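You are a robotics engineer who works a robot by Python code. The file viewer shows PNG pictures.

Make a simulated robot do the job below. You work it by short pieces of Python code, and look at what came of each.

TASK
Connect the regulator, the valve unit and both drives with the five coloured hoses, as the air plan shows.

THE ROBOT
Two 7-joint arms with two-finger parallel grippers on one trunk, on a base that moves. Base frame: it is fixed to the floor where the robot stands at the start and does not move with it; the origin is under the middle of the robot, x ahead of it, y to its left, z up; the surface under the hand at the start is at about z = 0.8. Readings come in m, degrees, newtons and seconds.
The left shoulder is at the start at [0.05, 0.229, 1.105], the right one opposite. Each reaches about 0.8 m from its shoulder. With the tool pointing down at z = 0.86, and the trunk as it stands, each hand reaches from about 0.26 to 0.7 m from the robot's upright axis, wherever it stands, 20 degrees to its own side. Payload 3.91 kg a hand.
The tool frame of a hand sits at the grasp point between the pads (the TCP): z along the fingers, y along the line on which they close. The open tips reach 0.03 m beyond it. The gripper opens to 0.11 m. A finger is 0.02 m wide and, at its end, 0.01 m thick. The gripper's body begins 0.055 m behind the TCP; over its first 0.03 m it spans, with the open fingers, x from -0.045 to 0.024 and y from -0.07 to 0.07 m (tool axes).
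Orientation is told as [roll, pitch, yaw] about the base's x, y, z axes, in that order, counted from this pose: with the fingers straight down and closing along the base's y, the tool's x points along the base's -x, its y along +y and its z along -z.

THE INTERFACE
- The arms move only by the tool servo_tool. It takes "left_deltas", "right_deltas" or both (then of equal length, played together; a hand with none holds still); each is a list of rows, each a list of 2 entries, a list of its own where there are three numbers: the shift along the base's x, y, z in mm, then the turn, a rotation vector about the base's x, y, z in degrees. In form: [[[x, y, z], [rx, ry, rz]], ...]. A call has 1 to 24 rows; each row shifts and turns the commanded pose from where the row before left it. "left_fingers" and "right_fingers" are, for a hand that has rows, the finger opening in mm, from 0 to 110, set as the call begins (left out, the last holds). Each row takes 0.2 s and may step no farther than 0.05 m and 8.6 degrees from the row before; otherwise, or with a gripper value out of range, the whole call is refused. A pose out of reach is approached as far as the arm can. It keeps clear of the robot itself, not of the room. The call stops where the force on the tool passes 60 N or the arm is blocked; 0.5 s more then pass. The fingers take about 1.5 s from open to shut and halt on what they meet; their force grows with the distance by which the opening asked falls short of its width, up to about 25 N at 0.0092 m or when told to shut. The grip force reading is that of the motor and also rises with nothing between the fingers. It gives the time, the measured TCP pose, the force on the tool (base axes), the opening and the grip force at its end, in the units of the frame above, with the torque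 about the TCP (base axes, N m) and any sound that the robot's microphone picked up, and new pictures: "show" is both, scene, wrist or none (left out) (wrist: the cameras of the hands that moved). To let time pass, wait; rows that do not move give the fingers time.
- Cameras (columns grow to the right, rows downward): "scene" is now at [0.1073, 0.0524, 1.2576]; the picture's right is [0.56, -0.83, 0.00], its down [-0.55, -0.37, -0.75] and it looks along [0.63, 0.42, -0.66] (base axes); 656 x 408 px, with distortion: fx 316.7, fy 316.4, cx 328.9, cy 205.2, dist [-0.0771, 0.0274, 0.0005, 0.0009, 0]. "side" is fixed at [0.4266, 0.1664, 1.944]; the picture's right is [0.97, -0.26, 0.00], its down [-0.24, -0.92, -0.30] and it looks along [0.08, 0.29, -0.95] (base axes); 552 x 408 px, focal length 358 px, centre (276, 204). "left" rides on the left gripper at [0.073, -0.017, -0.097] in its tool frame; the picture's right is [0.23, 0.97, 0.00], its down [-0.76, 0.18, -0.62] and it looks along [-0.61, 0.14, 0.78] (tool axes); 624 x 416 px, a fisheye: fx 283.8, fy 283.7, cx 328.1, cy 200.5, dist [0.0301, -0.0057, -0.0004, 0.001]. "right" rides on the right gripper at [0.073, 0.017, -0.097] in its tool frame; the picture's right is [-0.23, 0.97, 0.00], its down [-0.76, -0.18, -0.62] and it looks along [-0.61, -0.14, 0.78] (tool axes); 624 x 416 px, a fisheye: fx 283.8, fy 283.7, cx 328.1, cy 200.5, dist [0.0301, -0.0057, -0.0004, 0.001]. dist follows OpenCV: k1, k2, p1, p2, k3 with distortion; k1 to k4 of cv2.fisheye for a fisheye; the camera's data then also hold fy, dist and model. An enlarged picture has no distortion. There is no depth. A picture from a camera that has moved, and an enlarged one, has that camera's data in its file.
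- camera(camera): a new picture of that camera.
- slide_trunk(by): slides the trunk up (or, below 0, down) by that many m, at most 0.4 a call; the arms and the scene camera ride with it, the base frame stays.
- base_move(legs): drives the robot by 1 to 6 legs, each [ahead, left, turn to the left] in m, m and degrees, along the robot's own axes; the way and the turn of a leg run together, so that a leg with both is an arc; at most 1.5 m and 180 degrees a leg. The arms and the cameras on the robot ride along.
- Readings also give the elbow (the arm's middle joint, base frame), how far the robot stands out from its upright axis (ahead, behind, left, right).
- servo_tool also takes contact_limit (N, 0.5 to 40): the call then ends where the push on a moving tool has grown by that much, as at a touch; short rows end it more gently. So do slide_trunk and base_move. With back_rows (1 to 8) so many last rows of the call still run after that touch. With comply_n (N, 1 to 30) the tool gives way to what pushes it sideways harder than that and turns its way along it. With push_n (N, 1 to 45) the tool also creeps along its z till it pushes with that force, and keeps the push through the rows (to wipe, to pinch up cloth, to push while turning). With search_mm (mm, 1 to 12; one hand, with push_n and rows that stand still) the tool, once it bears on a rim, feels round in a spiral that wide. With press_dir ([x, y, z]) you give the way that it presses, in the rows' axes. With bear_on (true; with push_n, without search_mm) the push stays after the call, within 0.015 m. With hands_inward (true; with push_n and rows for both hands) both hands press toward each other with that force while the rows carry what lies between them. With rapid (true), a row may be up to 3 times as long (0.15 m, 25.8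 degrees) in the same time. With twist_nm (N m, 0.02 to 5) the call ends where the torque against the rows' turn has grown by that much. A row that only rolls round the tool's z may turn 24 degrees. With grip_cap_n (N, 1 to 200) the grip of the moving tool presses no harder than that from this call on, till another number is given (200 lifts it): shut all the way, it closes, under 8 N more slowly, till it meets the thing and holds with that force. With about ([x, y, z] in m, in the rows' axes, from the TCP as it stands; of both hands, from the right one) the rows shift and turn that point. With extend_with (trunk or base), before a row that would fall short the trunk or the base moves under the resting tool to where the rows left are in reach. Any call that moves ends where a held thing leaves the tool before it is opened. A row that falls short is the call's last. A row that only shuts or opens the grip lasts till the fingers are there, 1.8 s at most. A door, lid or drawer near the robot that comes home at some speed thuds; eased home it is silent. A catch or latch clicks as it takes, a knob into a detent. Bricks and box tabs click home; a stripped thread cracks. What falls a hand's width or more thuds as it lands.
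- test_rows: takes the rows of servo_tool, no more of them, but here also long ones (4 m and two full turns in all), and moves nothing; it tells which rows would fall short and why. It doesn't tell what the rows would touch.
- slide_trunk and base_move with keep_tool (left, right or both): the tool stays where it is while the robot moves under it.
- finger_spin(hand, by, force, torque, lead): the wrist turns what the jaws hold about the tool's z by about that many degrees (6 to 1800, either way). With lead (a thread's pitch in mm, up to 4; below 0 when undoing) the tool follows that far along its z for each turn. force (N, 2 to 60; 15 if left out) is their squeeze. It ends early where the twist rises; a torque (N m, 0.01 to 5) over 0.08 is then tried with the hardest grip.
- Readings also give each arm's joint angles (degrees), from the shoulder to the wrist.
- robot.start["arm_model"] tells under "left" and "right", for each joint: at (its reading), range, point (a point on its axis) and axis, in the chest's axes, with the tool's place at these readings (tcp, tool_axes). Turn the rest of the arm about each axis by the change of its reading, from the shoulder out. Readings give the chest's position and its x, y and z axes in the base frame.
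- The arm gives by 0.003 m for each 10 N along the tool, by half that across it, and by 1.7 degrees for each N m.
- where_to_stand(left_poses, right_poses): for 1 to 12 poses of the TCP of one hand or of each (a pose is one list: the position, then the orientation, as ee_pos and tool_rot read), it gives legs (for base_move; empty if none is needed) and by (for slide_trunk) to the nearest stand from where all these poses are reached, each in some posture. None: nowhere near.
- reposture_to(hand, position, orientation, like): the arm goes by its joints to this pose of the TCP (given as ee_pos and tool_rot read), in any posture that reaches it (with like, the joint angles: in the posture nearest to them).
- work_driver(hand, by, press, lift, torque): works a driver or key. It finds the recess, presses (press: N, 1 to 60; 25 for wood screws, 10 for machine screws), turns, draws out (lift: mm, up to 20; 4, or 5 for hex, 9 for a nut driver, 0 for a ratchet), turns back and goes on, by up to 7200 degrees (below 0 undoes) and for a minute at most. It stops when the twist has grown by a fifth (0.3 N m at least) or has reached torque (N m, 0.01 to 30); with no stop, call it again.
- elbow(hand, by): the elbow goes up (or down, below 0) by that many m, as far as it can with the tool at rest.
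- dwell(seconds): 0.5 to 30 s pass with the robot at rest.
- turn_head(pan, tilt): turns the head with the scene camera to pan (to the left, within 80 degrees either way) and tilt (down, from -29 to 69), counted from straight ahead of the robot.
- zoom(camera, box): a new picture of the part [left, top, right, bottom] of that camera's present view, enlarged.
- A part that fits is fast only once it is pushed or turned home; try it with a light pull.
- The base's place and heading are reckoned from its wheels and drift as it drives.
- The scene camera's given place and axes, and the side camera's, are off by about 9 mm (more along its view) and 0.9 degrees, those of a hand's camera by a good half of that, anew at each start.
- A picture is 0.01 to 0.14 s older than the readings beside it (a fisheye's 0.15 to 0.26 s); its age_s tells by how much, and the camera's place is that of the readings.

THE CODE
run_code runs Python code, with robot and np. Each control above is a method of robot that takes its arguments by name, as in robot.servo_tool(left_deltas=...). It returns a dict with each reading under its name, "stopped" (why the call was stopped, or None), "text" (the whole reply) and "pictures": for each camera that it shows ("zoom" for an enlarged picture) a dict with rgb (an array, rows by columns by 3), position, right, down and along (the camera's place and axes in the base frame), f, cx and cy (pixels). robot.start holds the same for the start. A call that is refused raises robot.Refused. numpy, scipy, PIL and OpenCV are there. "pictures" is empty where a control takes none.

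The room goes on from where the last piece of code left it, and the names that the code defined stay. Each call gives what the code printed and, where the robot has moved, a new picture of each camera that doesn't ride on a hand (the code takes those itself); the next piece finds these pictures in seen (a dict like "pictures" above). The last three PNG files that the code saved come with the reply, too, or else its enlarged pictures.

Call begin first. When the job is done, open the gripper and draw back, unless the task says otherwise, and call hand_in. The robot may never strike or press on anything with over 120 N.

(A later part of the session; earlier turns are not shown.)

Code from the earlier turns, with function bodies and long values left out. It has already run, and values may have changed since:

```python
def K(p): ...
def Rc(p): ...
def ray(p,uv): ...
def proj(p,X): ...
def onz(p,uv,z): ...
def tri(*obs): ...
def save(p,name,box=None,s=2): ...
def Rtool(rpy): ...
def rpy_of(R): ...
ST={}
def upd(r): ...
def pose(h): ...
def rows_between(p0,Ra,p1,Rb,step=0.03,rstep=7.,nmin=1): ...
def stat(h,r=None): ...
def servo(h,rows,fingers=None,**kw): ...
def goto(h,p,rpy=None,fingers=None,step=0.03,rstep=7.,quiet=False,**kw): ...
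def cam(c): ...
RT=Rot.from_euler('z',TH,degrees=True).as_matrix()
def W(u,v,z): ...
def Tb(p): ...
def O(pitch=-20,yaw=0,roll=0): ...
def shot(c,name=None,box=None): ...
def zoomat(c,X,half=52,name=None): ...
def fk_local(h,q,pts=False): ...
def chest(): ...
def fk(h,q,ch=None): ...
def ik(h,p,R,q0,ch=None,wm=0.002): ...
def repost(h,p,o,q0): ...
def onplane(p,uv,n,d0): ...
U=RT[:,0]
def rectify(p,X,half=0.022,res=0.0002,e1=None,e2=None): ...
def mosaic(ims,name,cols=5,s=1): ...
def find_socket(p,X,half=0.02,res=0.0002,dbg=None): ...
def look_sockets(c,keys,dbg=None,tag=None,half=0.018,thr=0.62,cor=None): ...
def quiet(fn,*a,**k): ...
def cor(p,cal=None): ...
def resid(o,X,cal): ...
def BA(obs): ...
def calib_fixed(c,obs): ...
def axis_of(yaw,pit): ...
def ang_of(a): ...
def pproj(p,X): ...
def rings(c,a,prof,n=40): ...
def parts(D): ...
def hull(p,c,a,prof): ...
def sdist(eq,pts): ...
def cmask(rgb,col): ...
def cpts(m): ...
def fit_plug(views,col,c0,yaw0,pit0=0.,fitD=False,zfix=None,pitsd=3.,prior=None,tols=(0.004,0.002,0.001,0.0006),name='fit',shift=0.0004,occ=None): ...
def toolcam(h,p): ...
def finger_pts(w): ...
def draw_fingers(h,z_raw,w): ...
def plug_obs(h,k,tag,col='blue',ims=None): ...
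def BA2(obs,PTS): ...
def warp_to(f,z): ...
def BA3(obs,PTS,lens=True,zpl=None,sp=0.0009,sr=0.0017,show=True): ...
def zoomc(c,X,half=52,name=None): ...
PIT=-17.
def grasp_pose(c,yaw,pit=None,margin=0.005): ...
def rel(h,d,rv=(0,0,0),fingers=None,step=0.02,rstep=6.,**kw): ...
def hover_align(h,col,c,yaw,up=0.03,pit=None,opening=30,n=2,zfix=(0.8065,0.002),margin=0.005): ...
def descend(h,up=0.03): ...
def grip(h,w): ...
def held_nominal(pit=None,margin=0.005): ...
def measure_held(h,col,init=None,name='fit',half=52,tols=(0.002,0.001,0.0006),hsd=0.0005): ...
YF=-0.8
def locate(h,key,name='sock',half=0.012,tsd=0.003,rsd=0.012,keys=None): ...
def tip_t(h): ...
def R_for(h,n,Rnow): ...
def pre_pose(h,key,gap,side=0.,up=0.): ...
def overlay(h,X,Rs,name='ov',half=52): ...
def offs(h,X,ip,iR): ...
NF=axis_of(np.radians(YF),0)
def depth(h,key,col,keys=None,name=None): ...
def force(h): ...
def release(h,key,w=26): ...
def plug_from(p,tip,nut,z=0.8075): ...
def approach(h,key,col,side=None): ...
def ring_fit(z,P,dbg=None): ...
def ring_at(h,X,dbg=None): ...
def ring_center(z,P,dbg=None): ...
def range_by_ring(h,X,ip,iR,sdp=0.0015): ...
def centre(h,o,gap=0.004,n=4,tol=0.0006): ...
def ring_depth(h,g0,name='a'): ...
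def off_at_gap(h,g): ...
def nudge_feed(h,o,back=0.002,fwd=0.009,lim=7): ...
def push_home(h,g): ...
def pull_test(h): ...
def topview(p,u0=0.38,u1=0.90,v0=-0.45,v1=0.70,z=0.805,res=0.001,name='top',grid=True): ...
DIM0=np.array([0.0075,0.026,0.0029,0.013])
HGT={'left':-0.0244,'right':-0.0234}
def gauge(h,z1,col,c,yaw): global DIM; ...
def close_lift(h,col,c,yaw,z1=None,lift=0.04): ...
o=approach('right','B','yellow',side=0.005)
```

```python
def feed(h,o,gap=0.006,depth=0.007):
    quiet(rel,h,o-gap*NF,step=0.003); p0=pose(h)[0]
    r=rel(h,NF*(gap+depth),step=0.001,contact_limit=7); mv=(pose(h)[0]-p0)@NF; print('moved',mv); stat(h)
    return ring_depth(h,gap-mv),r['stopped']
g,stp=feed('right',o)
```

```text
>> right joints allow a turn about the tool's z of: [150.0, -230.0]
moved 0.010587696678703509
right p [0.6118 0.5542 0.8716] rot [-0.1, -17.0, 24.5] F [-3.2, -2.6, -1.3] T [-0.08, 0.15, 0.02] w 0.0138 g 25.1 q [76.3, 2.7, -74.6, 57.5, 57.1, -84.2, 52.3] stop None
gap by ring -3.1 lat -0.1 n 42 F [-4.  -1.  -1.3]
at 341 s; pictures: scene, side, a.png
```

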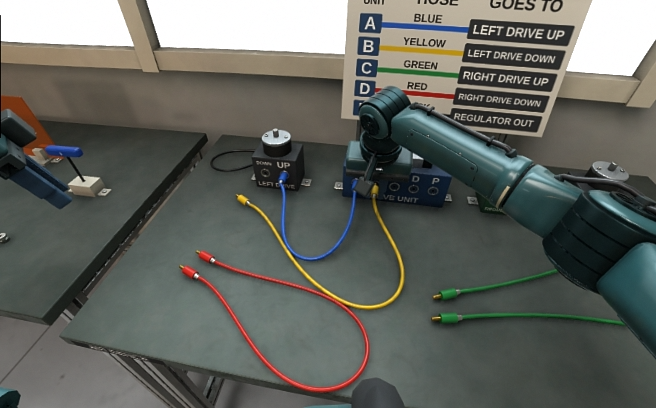

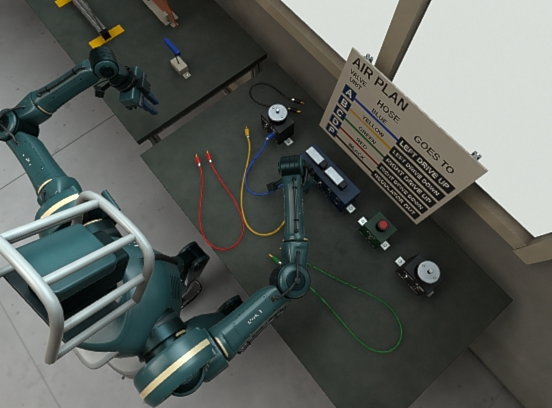

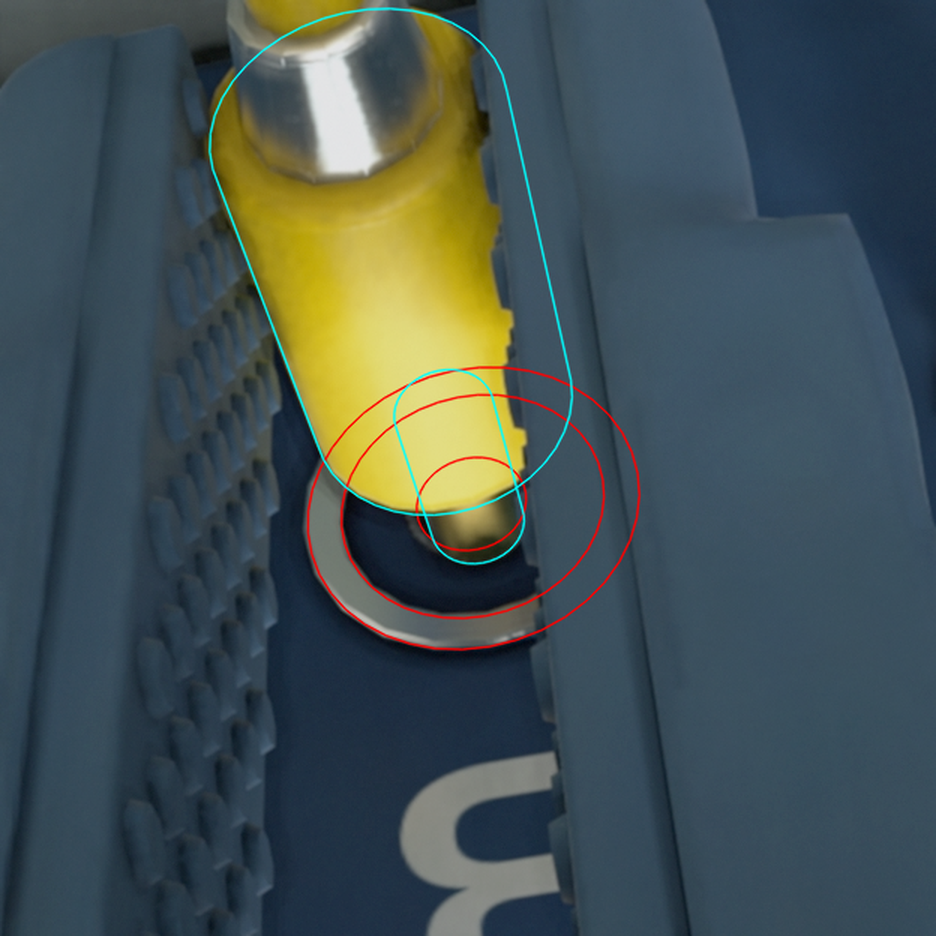

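```python
X,Rs,o=depth('right','B','yellow')
p0=pose('right')[0]; r=rel('right',NF*0.005,step=0.001,contact_limit=5); print((pose('right')[0]-p0)@NF); stat('right')
X,Rs,o=depth('right','B','yellow'); g=ring_depth('right',g-0.002)
```

```text
tip->socket [-3.1 -0.5  0.2] F [-4.  -1.  -1.3]
>> right joints allow a turn about the tool's z of: [150.0, -220.0]
0.003894434284994012
right p [0.6158 0.5548 0.87  ] rot [-0.1, -16.7, 24.5] F [-4.0, -3.6, -2.6] T [-0.13, 0.23, -0.03] w 0.0138 g 25.1 q [76.5, 1.9, -74.5, 55.4, 57.3, -83.8, 51.1] stop None
tip->socket [-7.  -0.2  1.7] F [-5.1 -1.6 -2.6]
gap by ring -4.6 lat -0.2 n 42 F [-5.1 -1.6 -2.6]
at 342 s; pictures: scene, side, a.png
```

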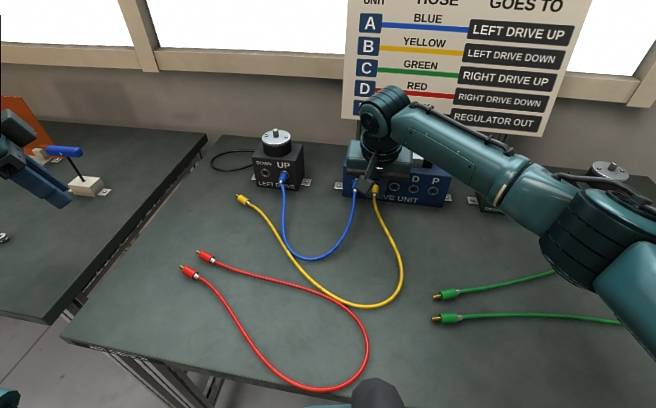

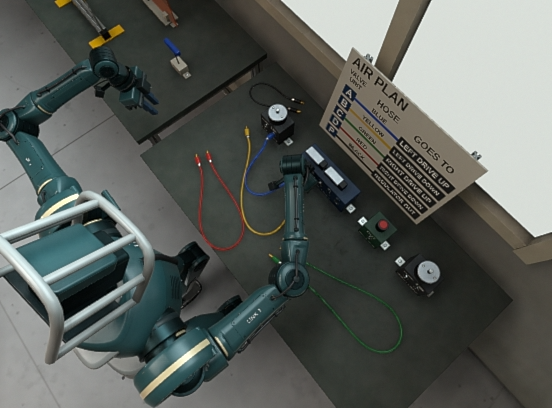

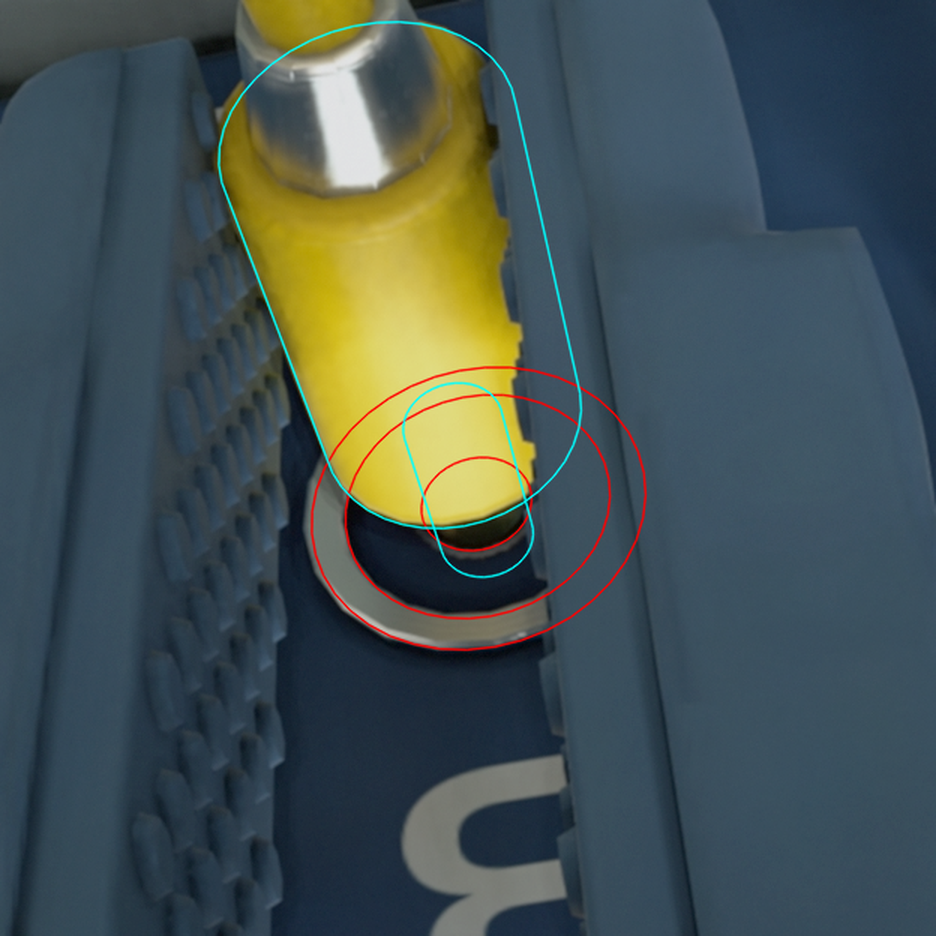

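```python
HGT['right']=-0.0219
def ease(h):
    F=force(h); d=np.clip(np.array([0,F[1]*0.0002,F[2]*0.0003]),-0.0015,0.0015)
    if np.linalg.norm(d)>0.0004: quiet(rel,h,RT@d)
    print('ease',F.round(1),force(h).round(1))
def finish(h,key,g):
    ease(h); ok=push_home(h,g); g=ring_depth(h,-0.0135,'home')
    if not ok: print('NO SNAP'); return False
    g2=pull_test(h)
    if g2<g+0.001: release(h,key); return True
    print('came back?'); return False
finish('right','B',-0.005)
```

```text
ease [-5.3 -0.6 -2.4] [-3.5 -0.5 -1.6]
>> right joints allow a turn about the tool's z of: [130.0, -220.0] | heard: snap
F [-15.8274  -1.9983  -1.8   ] p [0.8024 0.243  0.8705]
gap by ring -14.1 lat -0.3 n 31 F [-15.8  -2.   -1.8]
pull [-16.3  -7.4   0.4   2.9   5.7]
gap by ring -14.3 lat -0.3 n 33 F [ 5.7  2.3 -5.6]
rest [ 0.3926  0.3686 -3.7   ]
>> right joints allow a turn about the tool's z of: [150.0, -230.0]
right p [0.5685 0.5342 0.9274] rot [0.1, -17.8, 24.6] F [-0.3, -0.1, -0.3] T [0.01, 0.03, -0.02] w 0.0258 g 0.1 q [77.7, 8.4, -70.9, 76.2, 57.9, -95.0, 61.3] stop None
at 356 s; pictures: scene, side, home.png, pull.png
```

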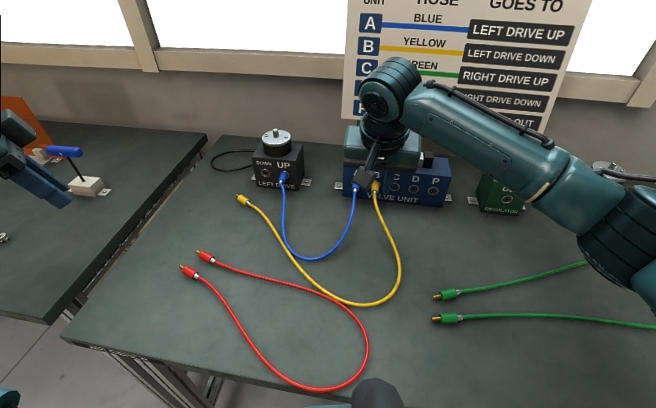

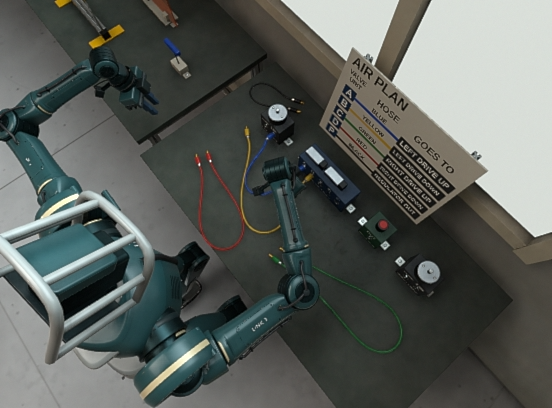

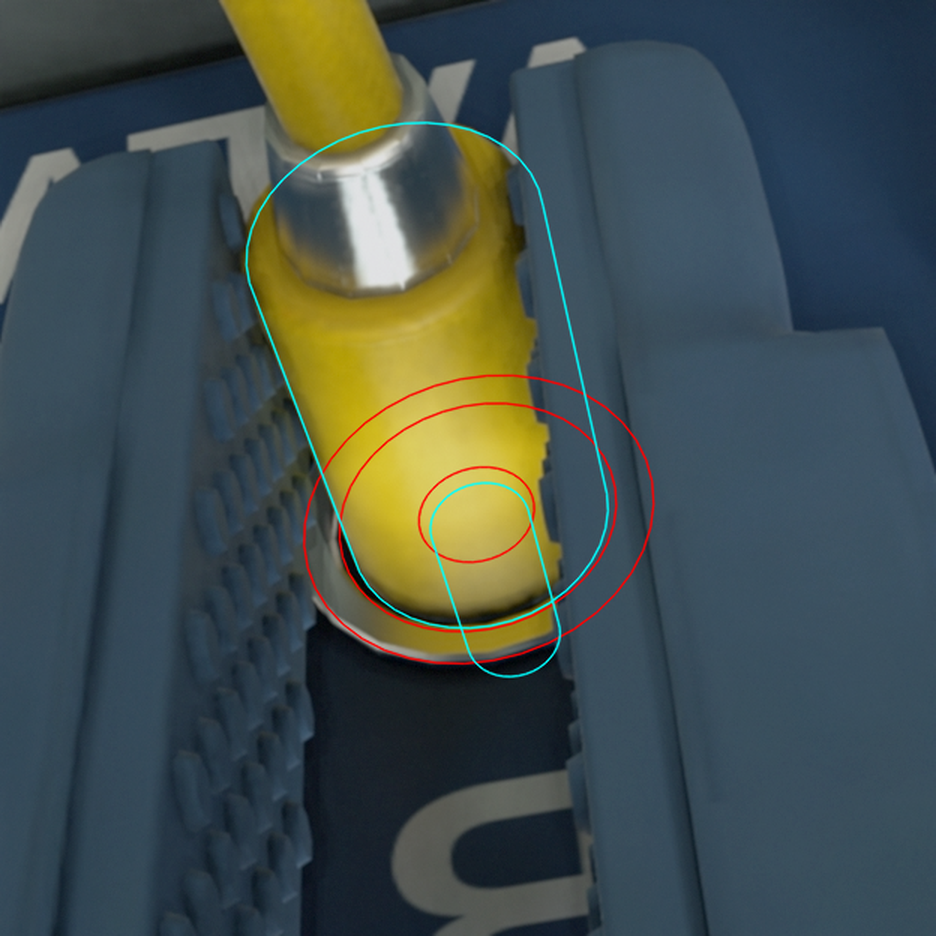

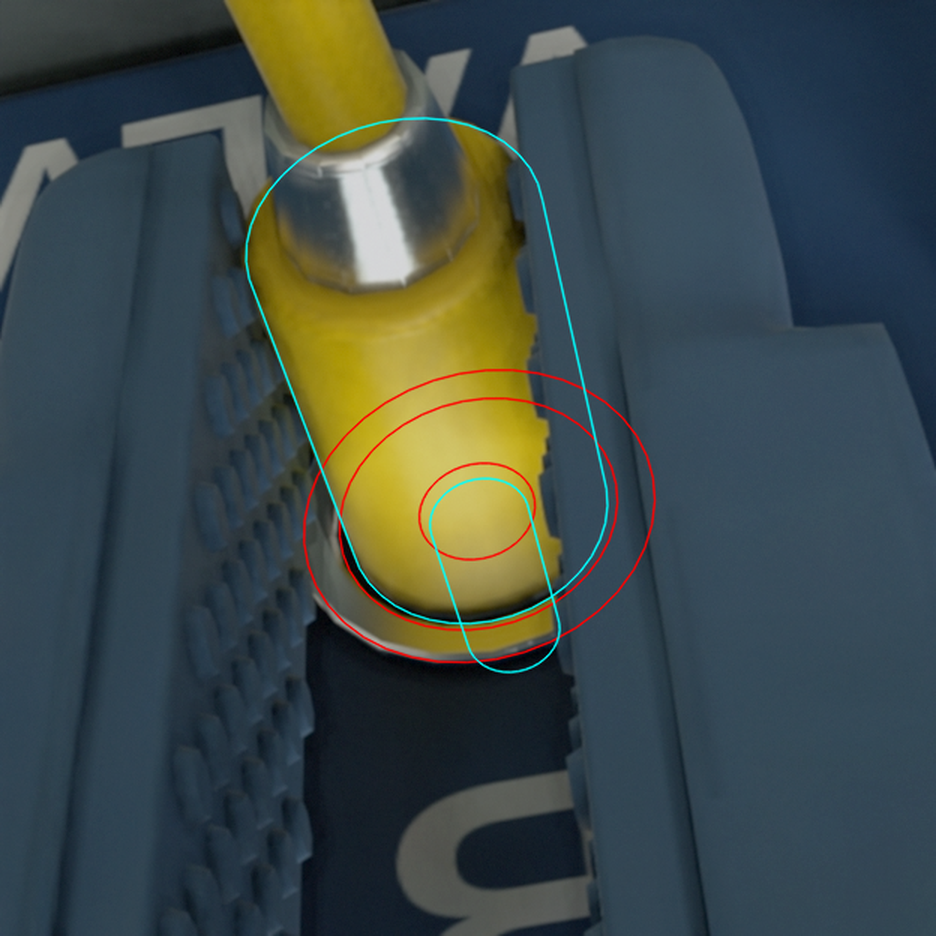

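```python
quiet(goto,'right',W(0.62,-0.10,1.0),O(-17,0))
DIM=DIM0.copy()
z2=zoomc('scene',W(0.82,0.50,0.85),62); save(z2,'a',s=1.5)
z3=zoomc('side',W(0.82,0.50,0.85),46); save(z3,'b',s=1.5)
quiet(goto,'left',W(0.73,0.55,0.94),O(-17,30),fingers=28)
z=zoomc('left',W(0.79,0.535,0.8075),70)
cb,a_,_=fit_plug([z],'yellow',W(0.79,0.54,0.8075),52,0,shift=1e-5,zfix=(0.8075,0.001),pitsd=2.,tols=(0.008,0.004,0.002,0.0008)); yb=ang_of(a_)[0]
```

```text
plug face [0.7835 0.5319 0.8091] yaw,pitch 57.9 1.0 D [ 7.5 26.   2.9 13. ] shifts [-0.  0.] n [(160, 49)]
at 362 s; pictures: scene, side, a.png, b.png, fit.png
```

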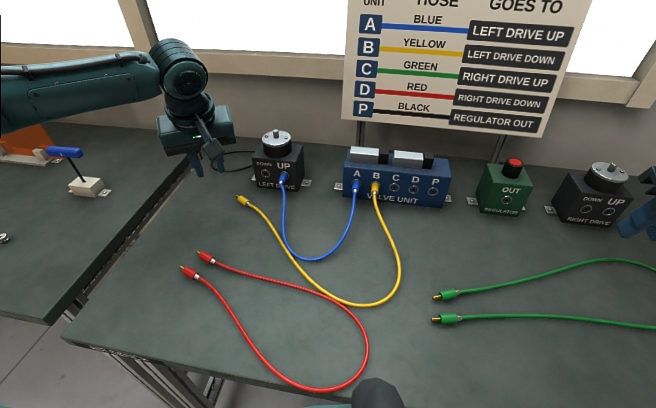

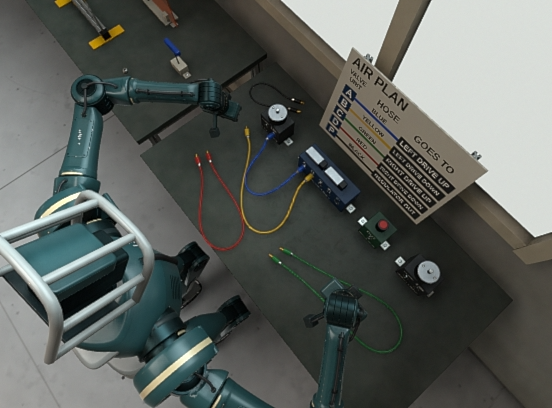

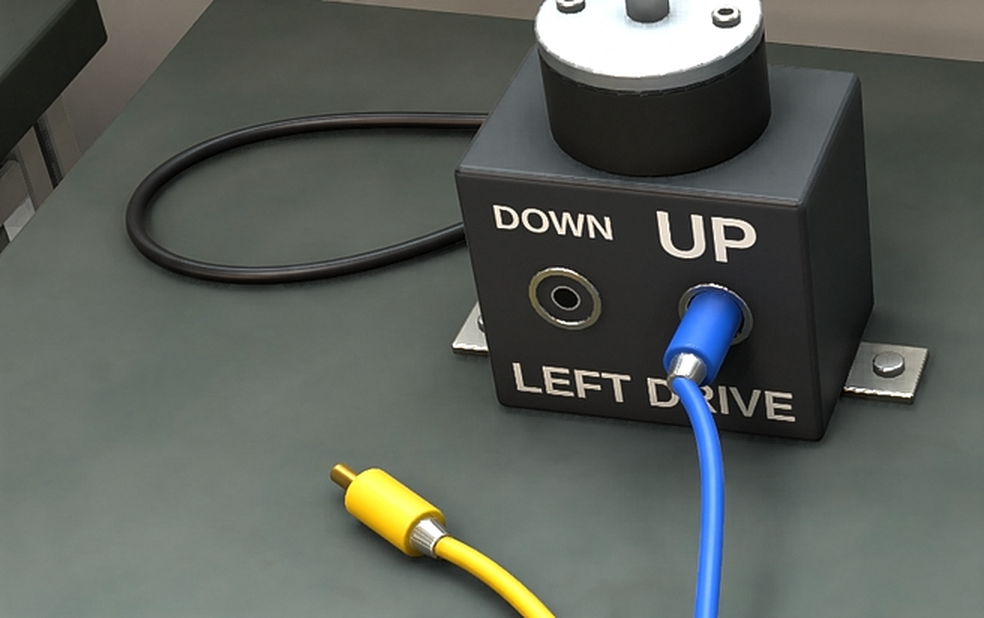

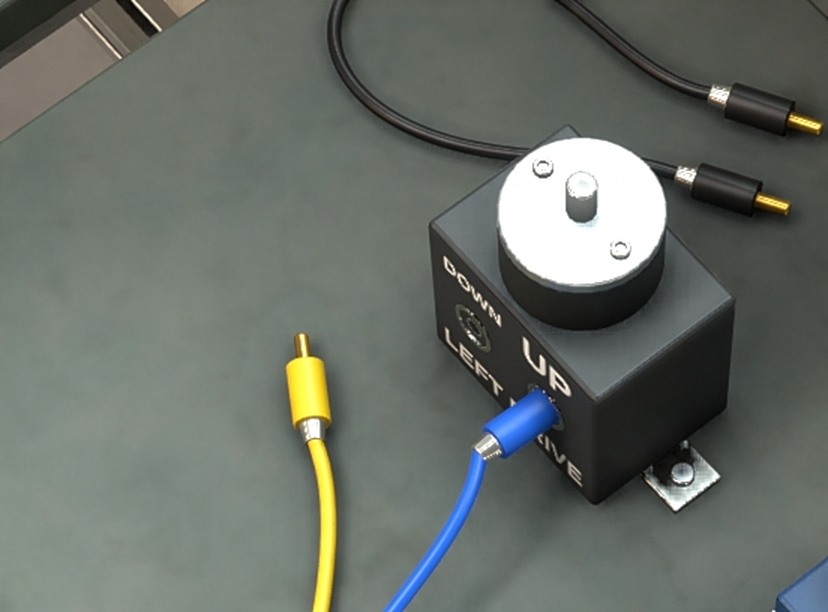

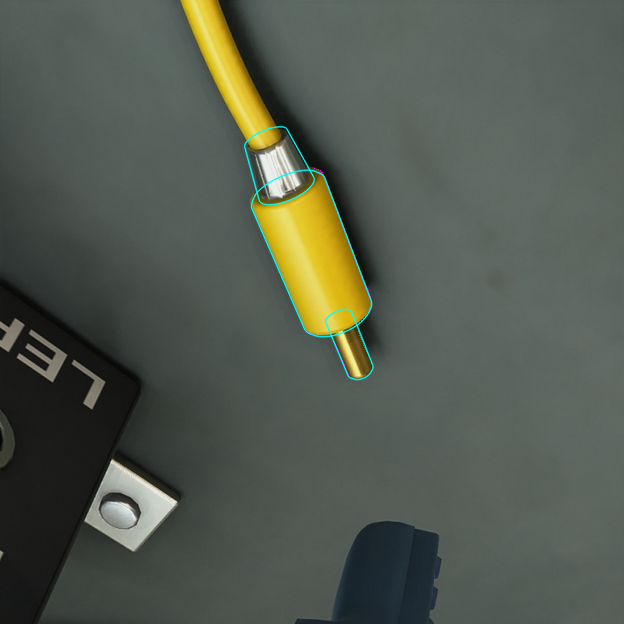

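```python
print('box top',Tb(onplane(z2,(457/1.5,173/1.5),U,0.832)),Tb(onplane(z2,(803/1.5,205/1.5),U,0.831)))
p,o=grasp_pose(cb,yb)
quiet(goto,'left',p+[0,0,0.09],o); goto('left',p+[0,0,0.03],o,step=0.005,contact_limit=4)
if not ST['stopped']: cb,yb=hover_align('left','yellow',cb,yb,zfix=(0.8075,0.001),opening=28)
z3=zoomc('side',W(0.82,0.50,0.89),46); z2=zoomc('scene',W(0.82,0.50,0.88),62); mosaic([z3['rgb'],z2['rgb']],'a',s=1.3)
```

```text
box top [0.832  0.5108 0.8863] [0.831  0.4126 0.887 ]
>> left joints allow a turn about the tool's z of: [270.0, -70.0]
left p [0.484  0.7898 0.861 ] rot [-0.1, -17.0, 82.9] F [-0.5, 0.3, 0.2] T [0.01, -0.04, 0.0] w 0.0276 g 0.0 q [91.8, 34.2, -105.8, 73.6, 78.5, -78.8, 100.6] stop None
>> left joints allow a turn about the tool's z of: [270.0, -70.0]
plug face [0.7831 0.5292 0.8081] yaw,pitch 57.6 1.0 D [ 7.5 26.   2.9 13. ] shifts [-0.  0.] n [(229, 53)]
corr [-0.5348 -2.6263  0.5305] [-0.0046  0.0549 -0.2867]
plug face [0.7823 0.5293 0.8097] yaw,pitch 57.7 1.3 D [ 7.5 26.   2.9 13. ] shifts [-0.  0.] n [(229, 51)]
corr [ 0.3142 -0.1161 -0.5907] [-0.0772  0.1295 -0.2826]
left p [0.4824 0.7871 0.8646] rot [-0.1, -17.0, 82.9] F [-0.1, 0.3, -0.1] T [0.01, -0.01, 0.01] w 0.0276 g 0.0 q [92.0, 34.3, -105.7, 74.3, 78.5, -79.2, 101.1] stop None
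at 368 s; pictures: scene, side, fit.png, a.png
```

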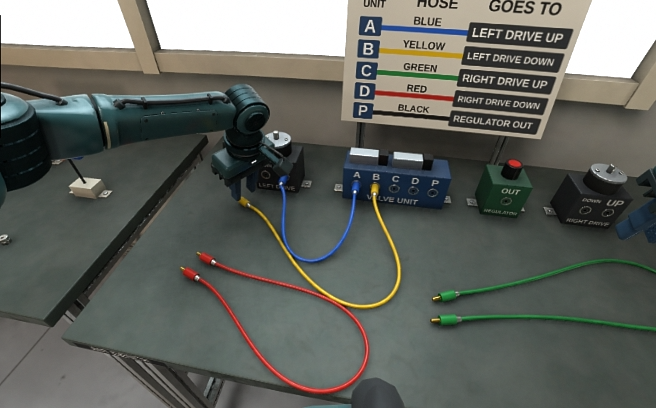

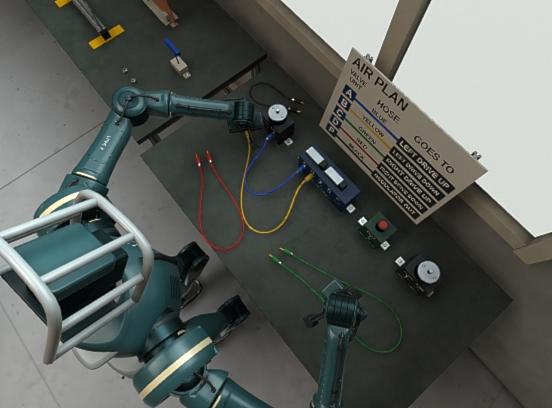

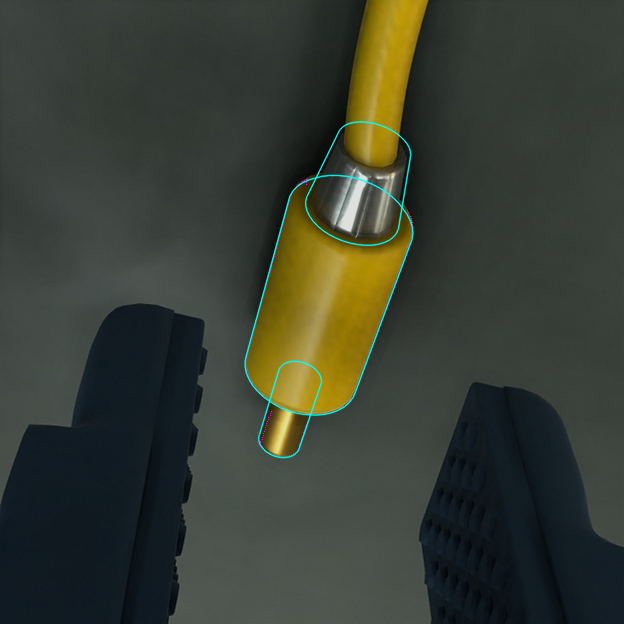

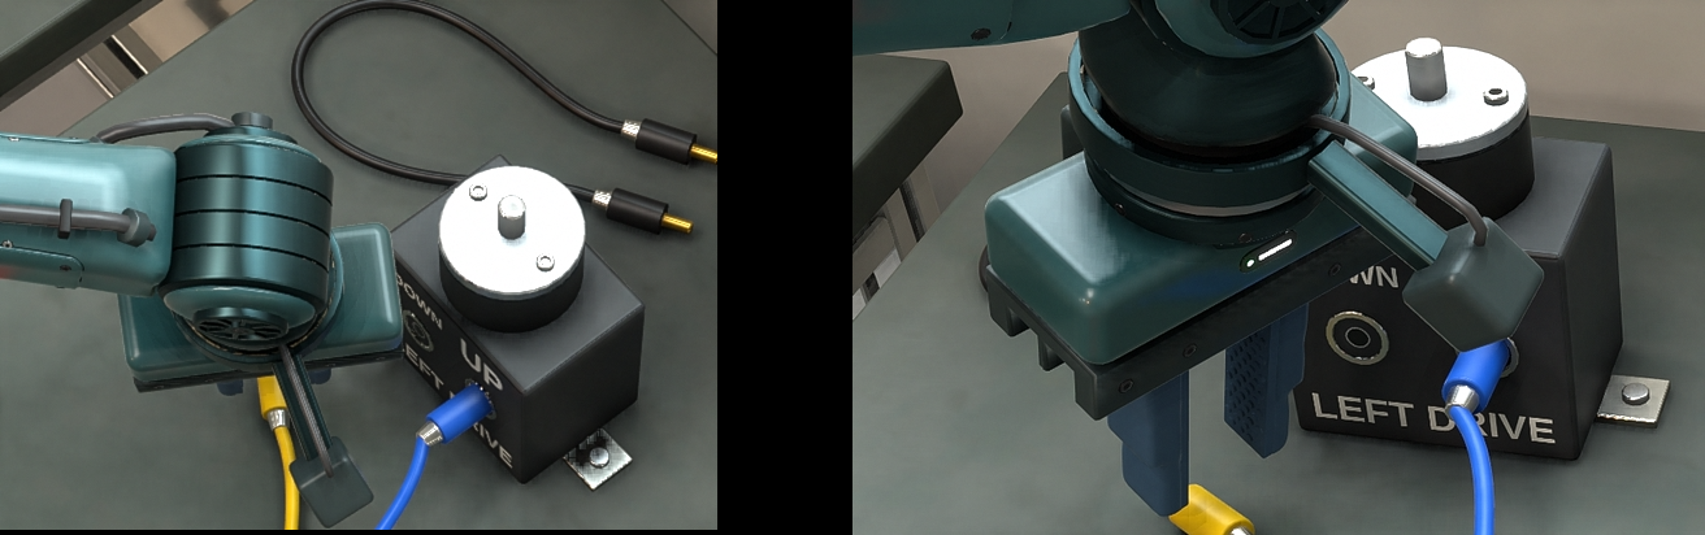

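```python
descend('left')
if ST['left_ee_pos'][2]<0.8355:
    close_lift('left','yellow',cb,yb,lift=0.025)
    quiet(goto,'left',W(0.735,0.515,0.872),O(PIT,40),step=0.008,rstep=4)
    goto('left',W(0.745,0.49,0.872),O(PIT,YF),step=0.008,rstep=4)
    measure_held('left','yellow',name=None)
    o=approach('left','LD','yellow',side=-0.007)
```

```text
touch 0.8319 [0.4, 0.4, 0.3]
left p [0.4808 0.7869 0.8322] rot [-0.1, -17.0, 82.9] F [-0.1, 0.2, -1.1] T [0.01, 0.0, -0.04] w 0.0276 g 0.0 q [88.6, 33.7, -105.9, 73.0, 76.5, -76.5, 101.8] stop None
plug face [0.7836 0.5296 0.8104] yaw,pitch 57.6 1.1 D [ 7.5 26.   2.9 13. ] shifts [-0.  0.] n [(240, 42)]
scale 1.014 in tool [-17.8581  -0.293   30.7068] [-0.9617 -0.0037  0.2742]
w 0.0135
>> left joints allow a turn about the tool's z of: [270.0, -70.0]
left p [0.4832 0.7875 0.8573] rot [0.0, -17.1, 82.4] F [0.2, 0.3, -1.5] T [0.01, 0.03, -0.02] w 0.0135 g 25.0 q [90.7, 34.5, -104.5, 74.3, 77.3, -79.1, 100.7] stop None
held face [-17.1813  -0.4158  31.1109] axis [-0.957   0.0137  0.2897] tip [-29.7925  -0.2356  34.9284] yaw,pitch 58.1 0.2
>> left joints allow a turn about the tool's z of: [220.0, -120.0]
left p [0.4701 0.7581 0.8719] rot [0.2, -17.3, 23.8] F [0.8, 0.3, 0.0] T [-0.01, 0.0, -0.02] w 0.0135 g 24.4 q [93.1, 45.2, -104.6, 89.9, 79.2, -65.7, 47.8] stop None
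held face [-16.8542  -0.3631  30.693 ] axis [-0.9614  0.0154  0.2748] tip [-29.5229  -0.1607  34.3137] yaw,pitch -0.1 1.2
>> left joints allow a turn about the tool's z of: [210.0, -130.0]
left p [0.5059 0.7664 0.8697] rot [0.1, -16.2, 23.5] F [-0.3, -0.1, -0.7] T [-0.04, 0.04, -0.02] w 0.0135 g 25.5 q [91.2, 38.8, -102.8, 78.5, 82.5, -66.1, 41.6] stop None
held face [-16.8916  -0.3845  30.8119] axis [-0.9601  0.0152  0.2791] tip [-29.5442  -0.184   34.4898] yaw,pitch -0.5 -0.1
locate LD shift [0. 0. 0.] sd [3. 3. 3.] rot [0. 0. 0.] {}
tip->socket [12.6971  6.0565  1.4332]
at 382 s; pictures: scene, side, held.png, sock.png, ov.png
```

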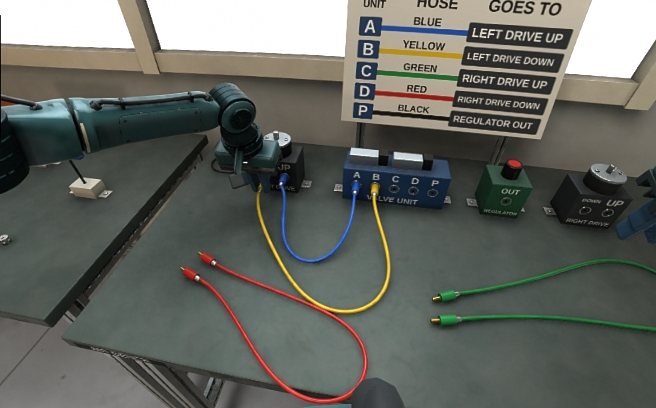

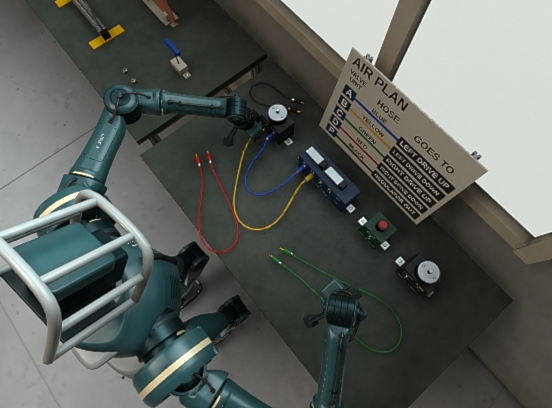

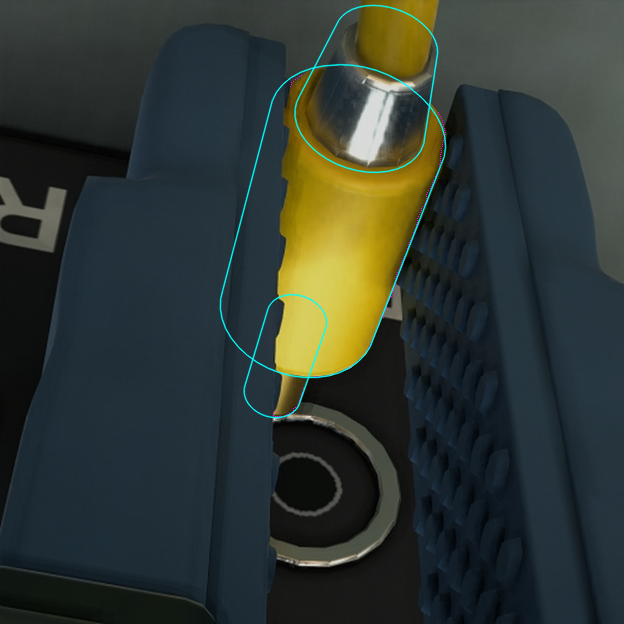

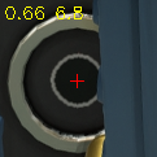

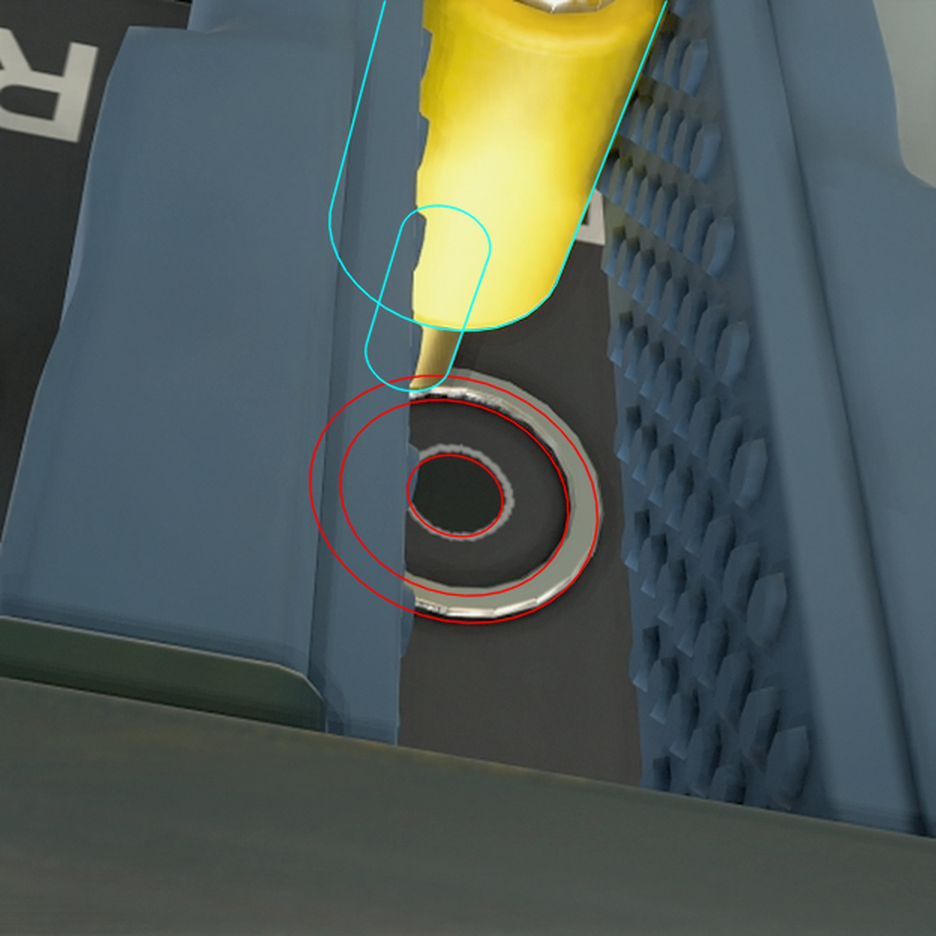

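```python
o=off_at_gap('left',0.0112)
g,stp=feed('left',o)
```

```text
at gap 0.0112 tip->socket [11.1989  5.9583  2.1218] 65
>> left joints allow a turn about the tool's z of: [210.0, -130.0]
moved 0.011580739364772177
left p [0.5178 0.7776 0.8708] rot [-0.1, -15.5, 23.5] F [-3.8, -2.3, 0.4] T [-0.1, 0.07, -0.07] w 0.0135 g 24.9 q [90.5, 36.6, -101.6, 72.2, 84.7, -66.9, 36.9] stop None
gap by ring -4.5 lat 0.0 n 35 F [-4.4 -0.5  0.4]
at 386 s; pictures: scene, side, a.png
```

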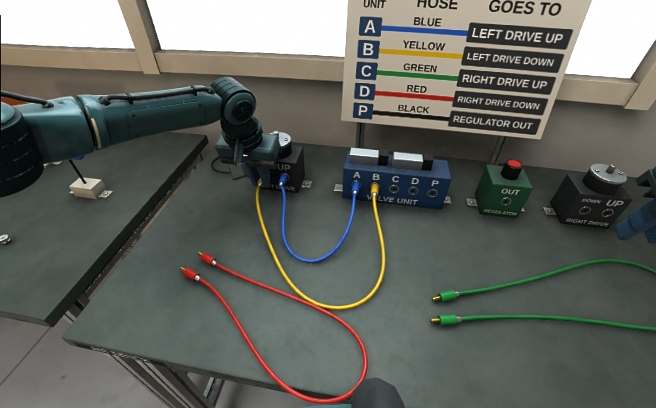

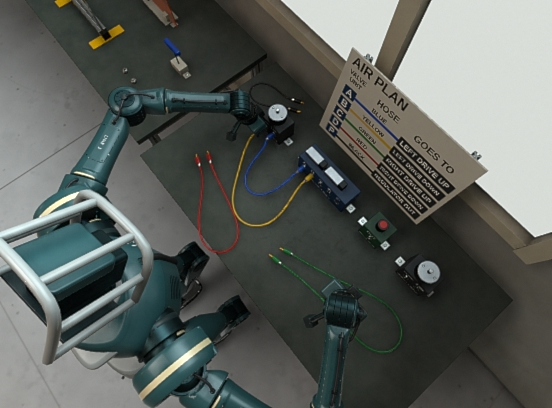

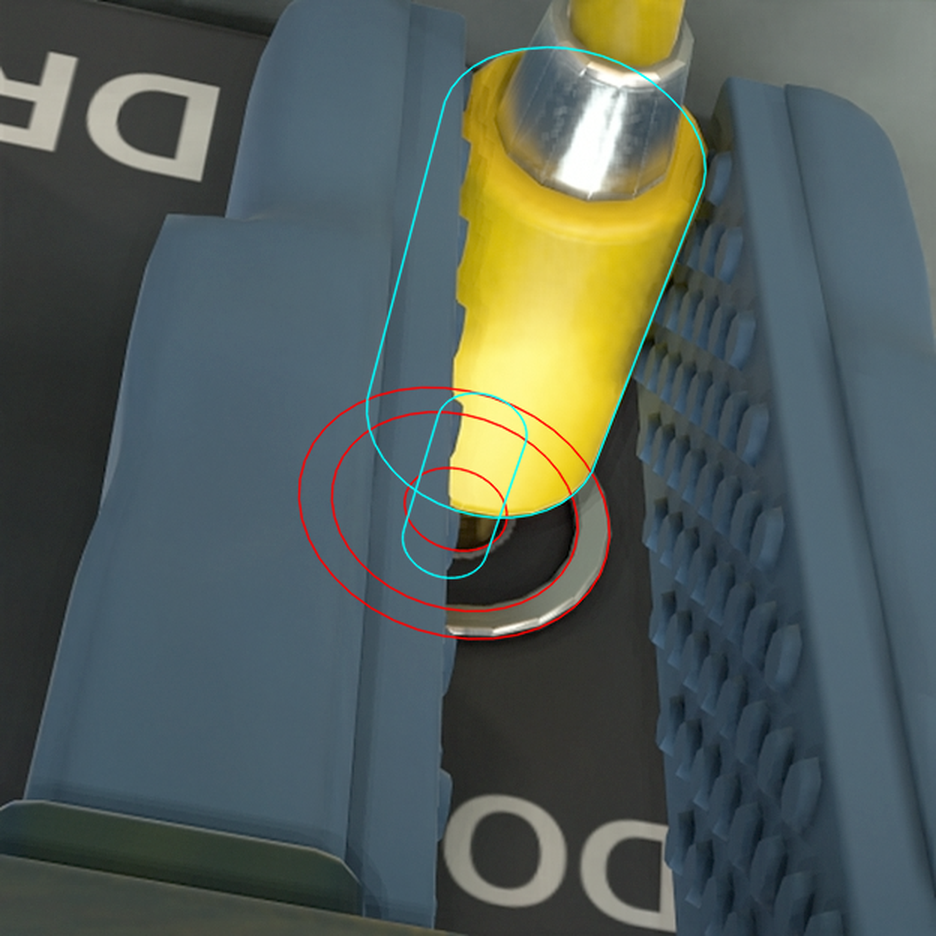

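```python
if finish('left','LD',g):
    quiet(goto,'left',W(0.60,0.66,1.0),O(-17,0)); upd(robot.turn_head(pan=0,tilt=46))
    topview(cor(shot('scene')),0.36,0.9,-0.45,0.7,res=0.0008);
```

```text
ease [-5.4 -0.8 -0.7] [-5.4 -1.4  0.6]
>> left joints allow a turn about the tool's z of: [200.0, -140.0] | heard: snap
F [-16.1726   0.8108   0.6   ] p [0.8058 0.4861 0.871 ]
gap by ring -14.1 lat 0.2 n 31 F [-16.2   0.8   0.6]
pull [-15.4  -5.8   0.2   3.8]
gap by ring -14.2 lat 0.2 n 32 F [ 3.8 -1.7 -0.4]
rest [ 0.0122 -0.447  -0.2   ]
>> left joints allow a turn about the tool's z of: [210.0, -130.0]
left p [0.4682 0.7562 0.928 ] rot [-0.1, -15.9, 23.6] F [-0.6, -1.0, -0.4] T [-0.01, -0.03, -0.01] w 0.0259 g 0.1 q [97.7, 45.7, -99.7, 90.1, 84.3, -74.3, 44.7] stop None
at 402 s; pictures: scene, side, home.png, pull.png, top.png
```

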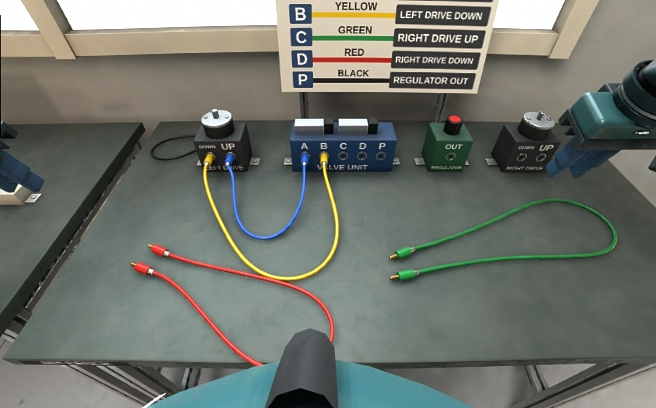

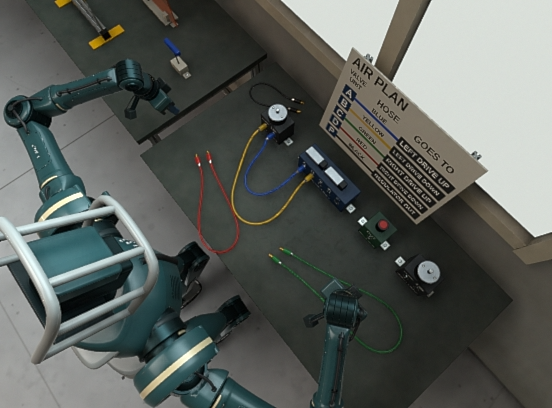

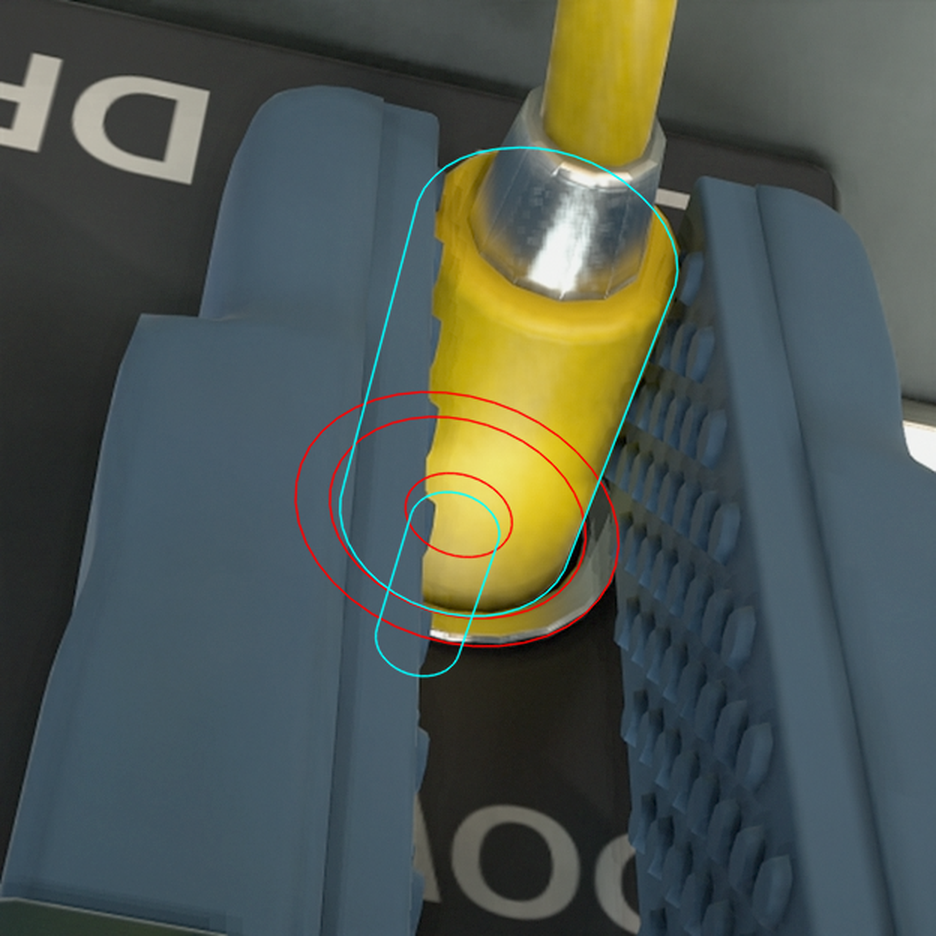

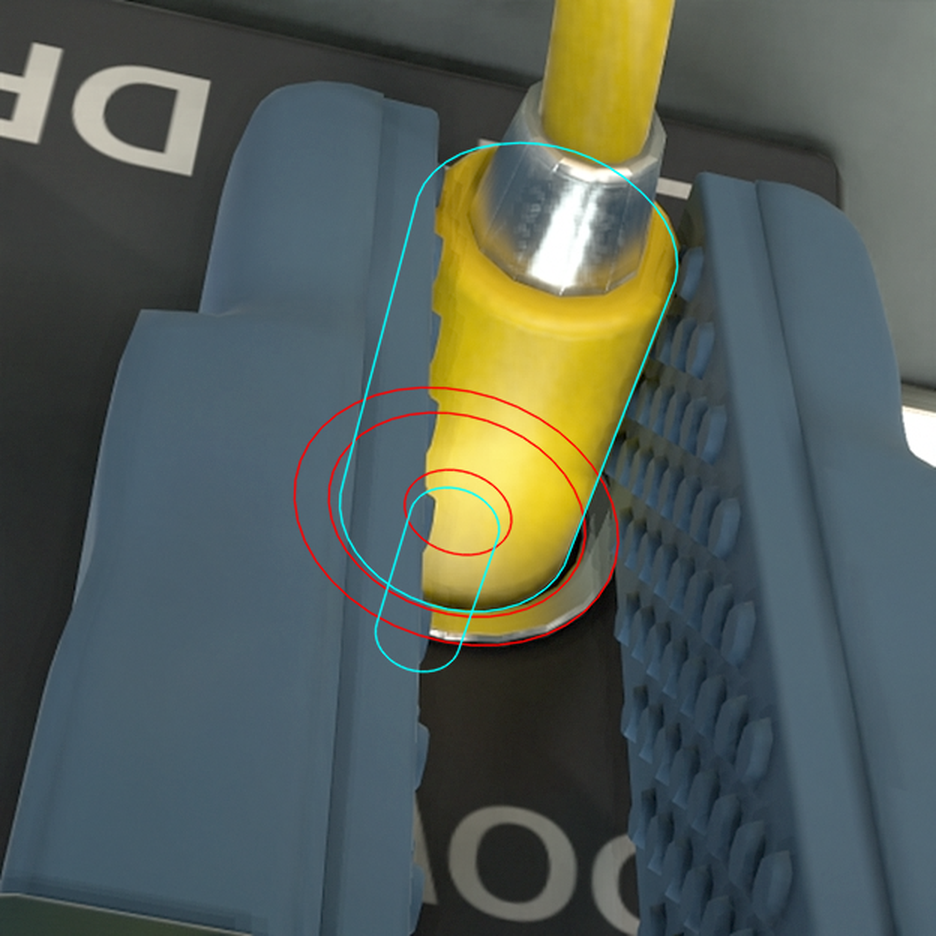

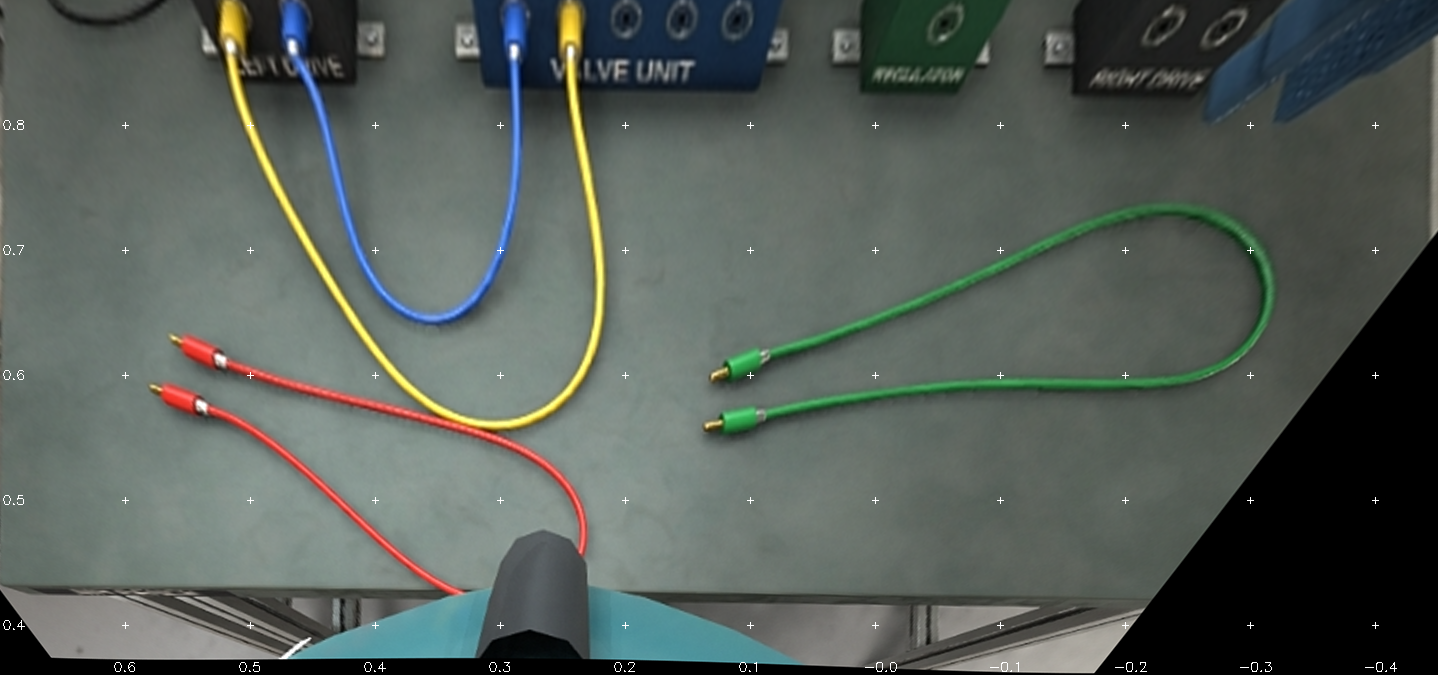

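```python
DIM=DIM0.copy()
cb=W(0.604,0.119,0.8075); yb=113.
p,o=grasp_pose(cb,yb)
quiet(goto,'right',p+[0,0,0.09],o,fingers=28)
cb,yb=hover_align('right','green',cb,yb,zfix=(0.809,0.001),opening=28)
descend('right')
z1=zoomc('right',cb,62); save(z1,'a',s=1)
```

```text
>> right joints allow a turn about the tool's z of: [230.0, -110.0]
plug face [0.602  0.1214 0.8095] yaw,pitch 113.2 1.0 D [ 7.5 26.   2.9 13. ] shifts [0. 0.] n [(214, 50)]
corr [-2.2715  0.7963  1.1968] [0.0567 0.2777 0.2426]
plug face [0.6035 0.1199 0.8096] yaw,pitch 113.1 0.7 D [ 7.5 26.   2.9 13. ] shifts [0. 0.] n [(222, 52)]
corr [ 0.6908 -1.6488 -0.1579] [-0.2395  0.0397  0.1635]
right p [0.5136 0.3462 0.8631] rot [-0.1, -17.1, 137.9] F [0.1, -0.5, 0.2] T [-0.04, 0.01, -0.02] w 0.0279 g 0.0 q [60.3, 42.8, -62.2, 103.6, 85.1, -91.9, -58.2] stop None
touch 0.8314 [0.2, -0.1, 1.5]
right p [0.514  0.3463 0.8334] rot [-0.1, -17.1, 137.9] F [-0.2, -1.3, 0.5] T [-0.01, 0.01, 0.0] w 0.0279 g 0.1 q [57.3, 42.6, -63.6, 102.3, 82.3, -88.9, -60.0] stop None
at 412 s; pictures: scene, side, fit.png, a.png
```

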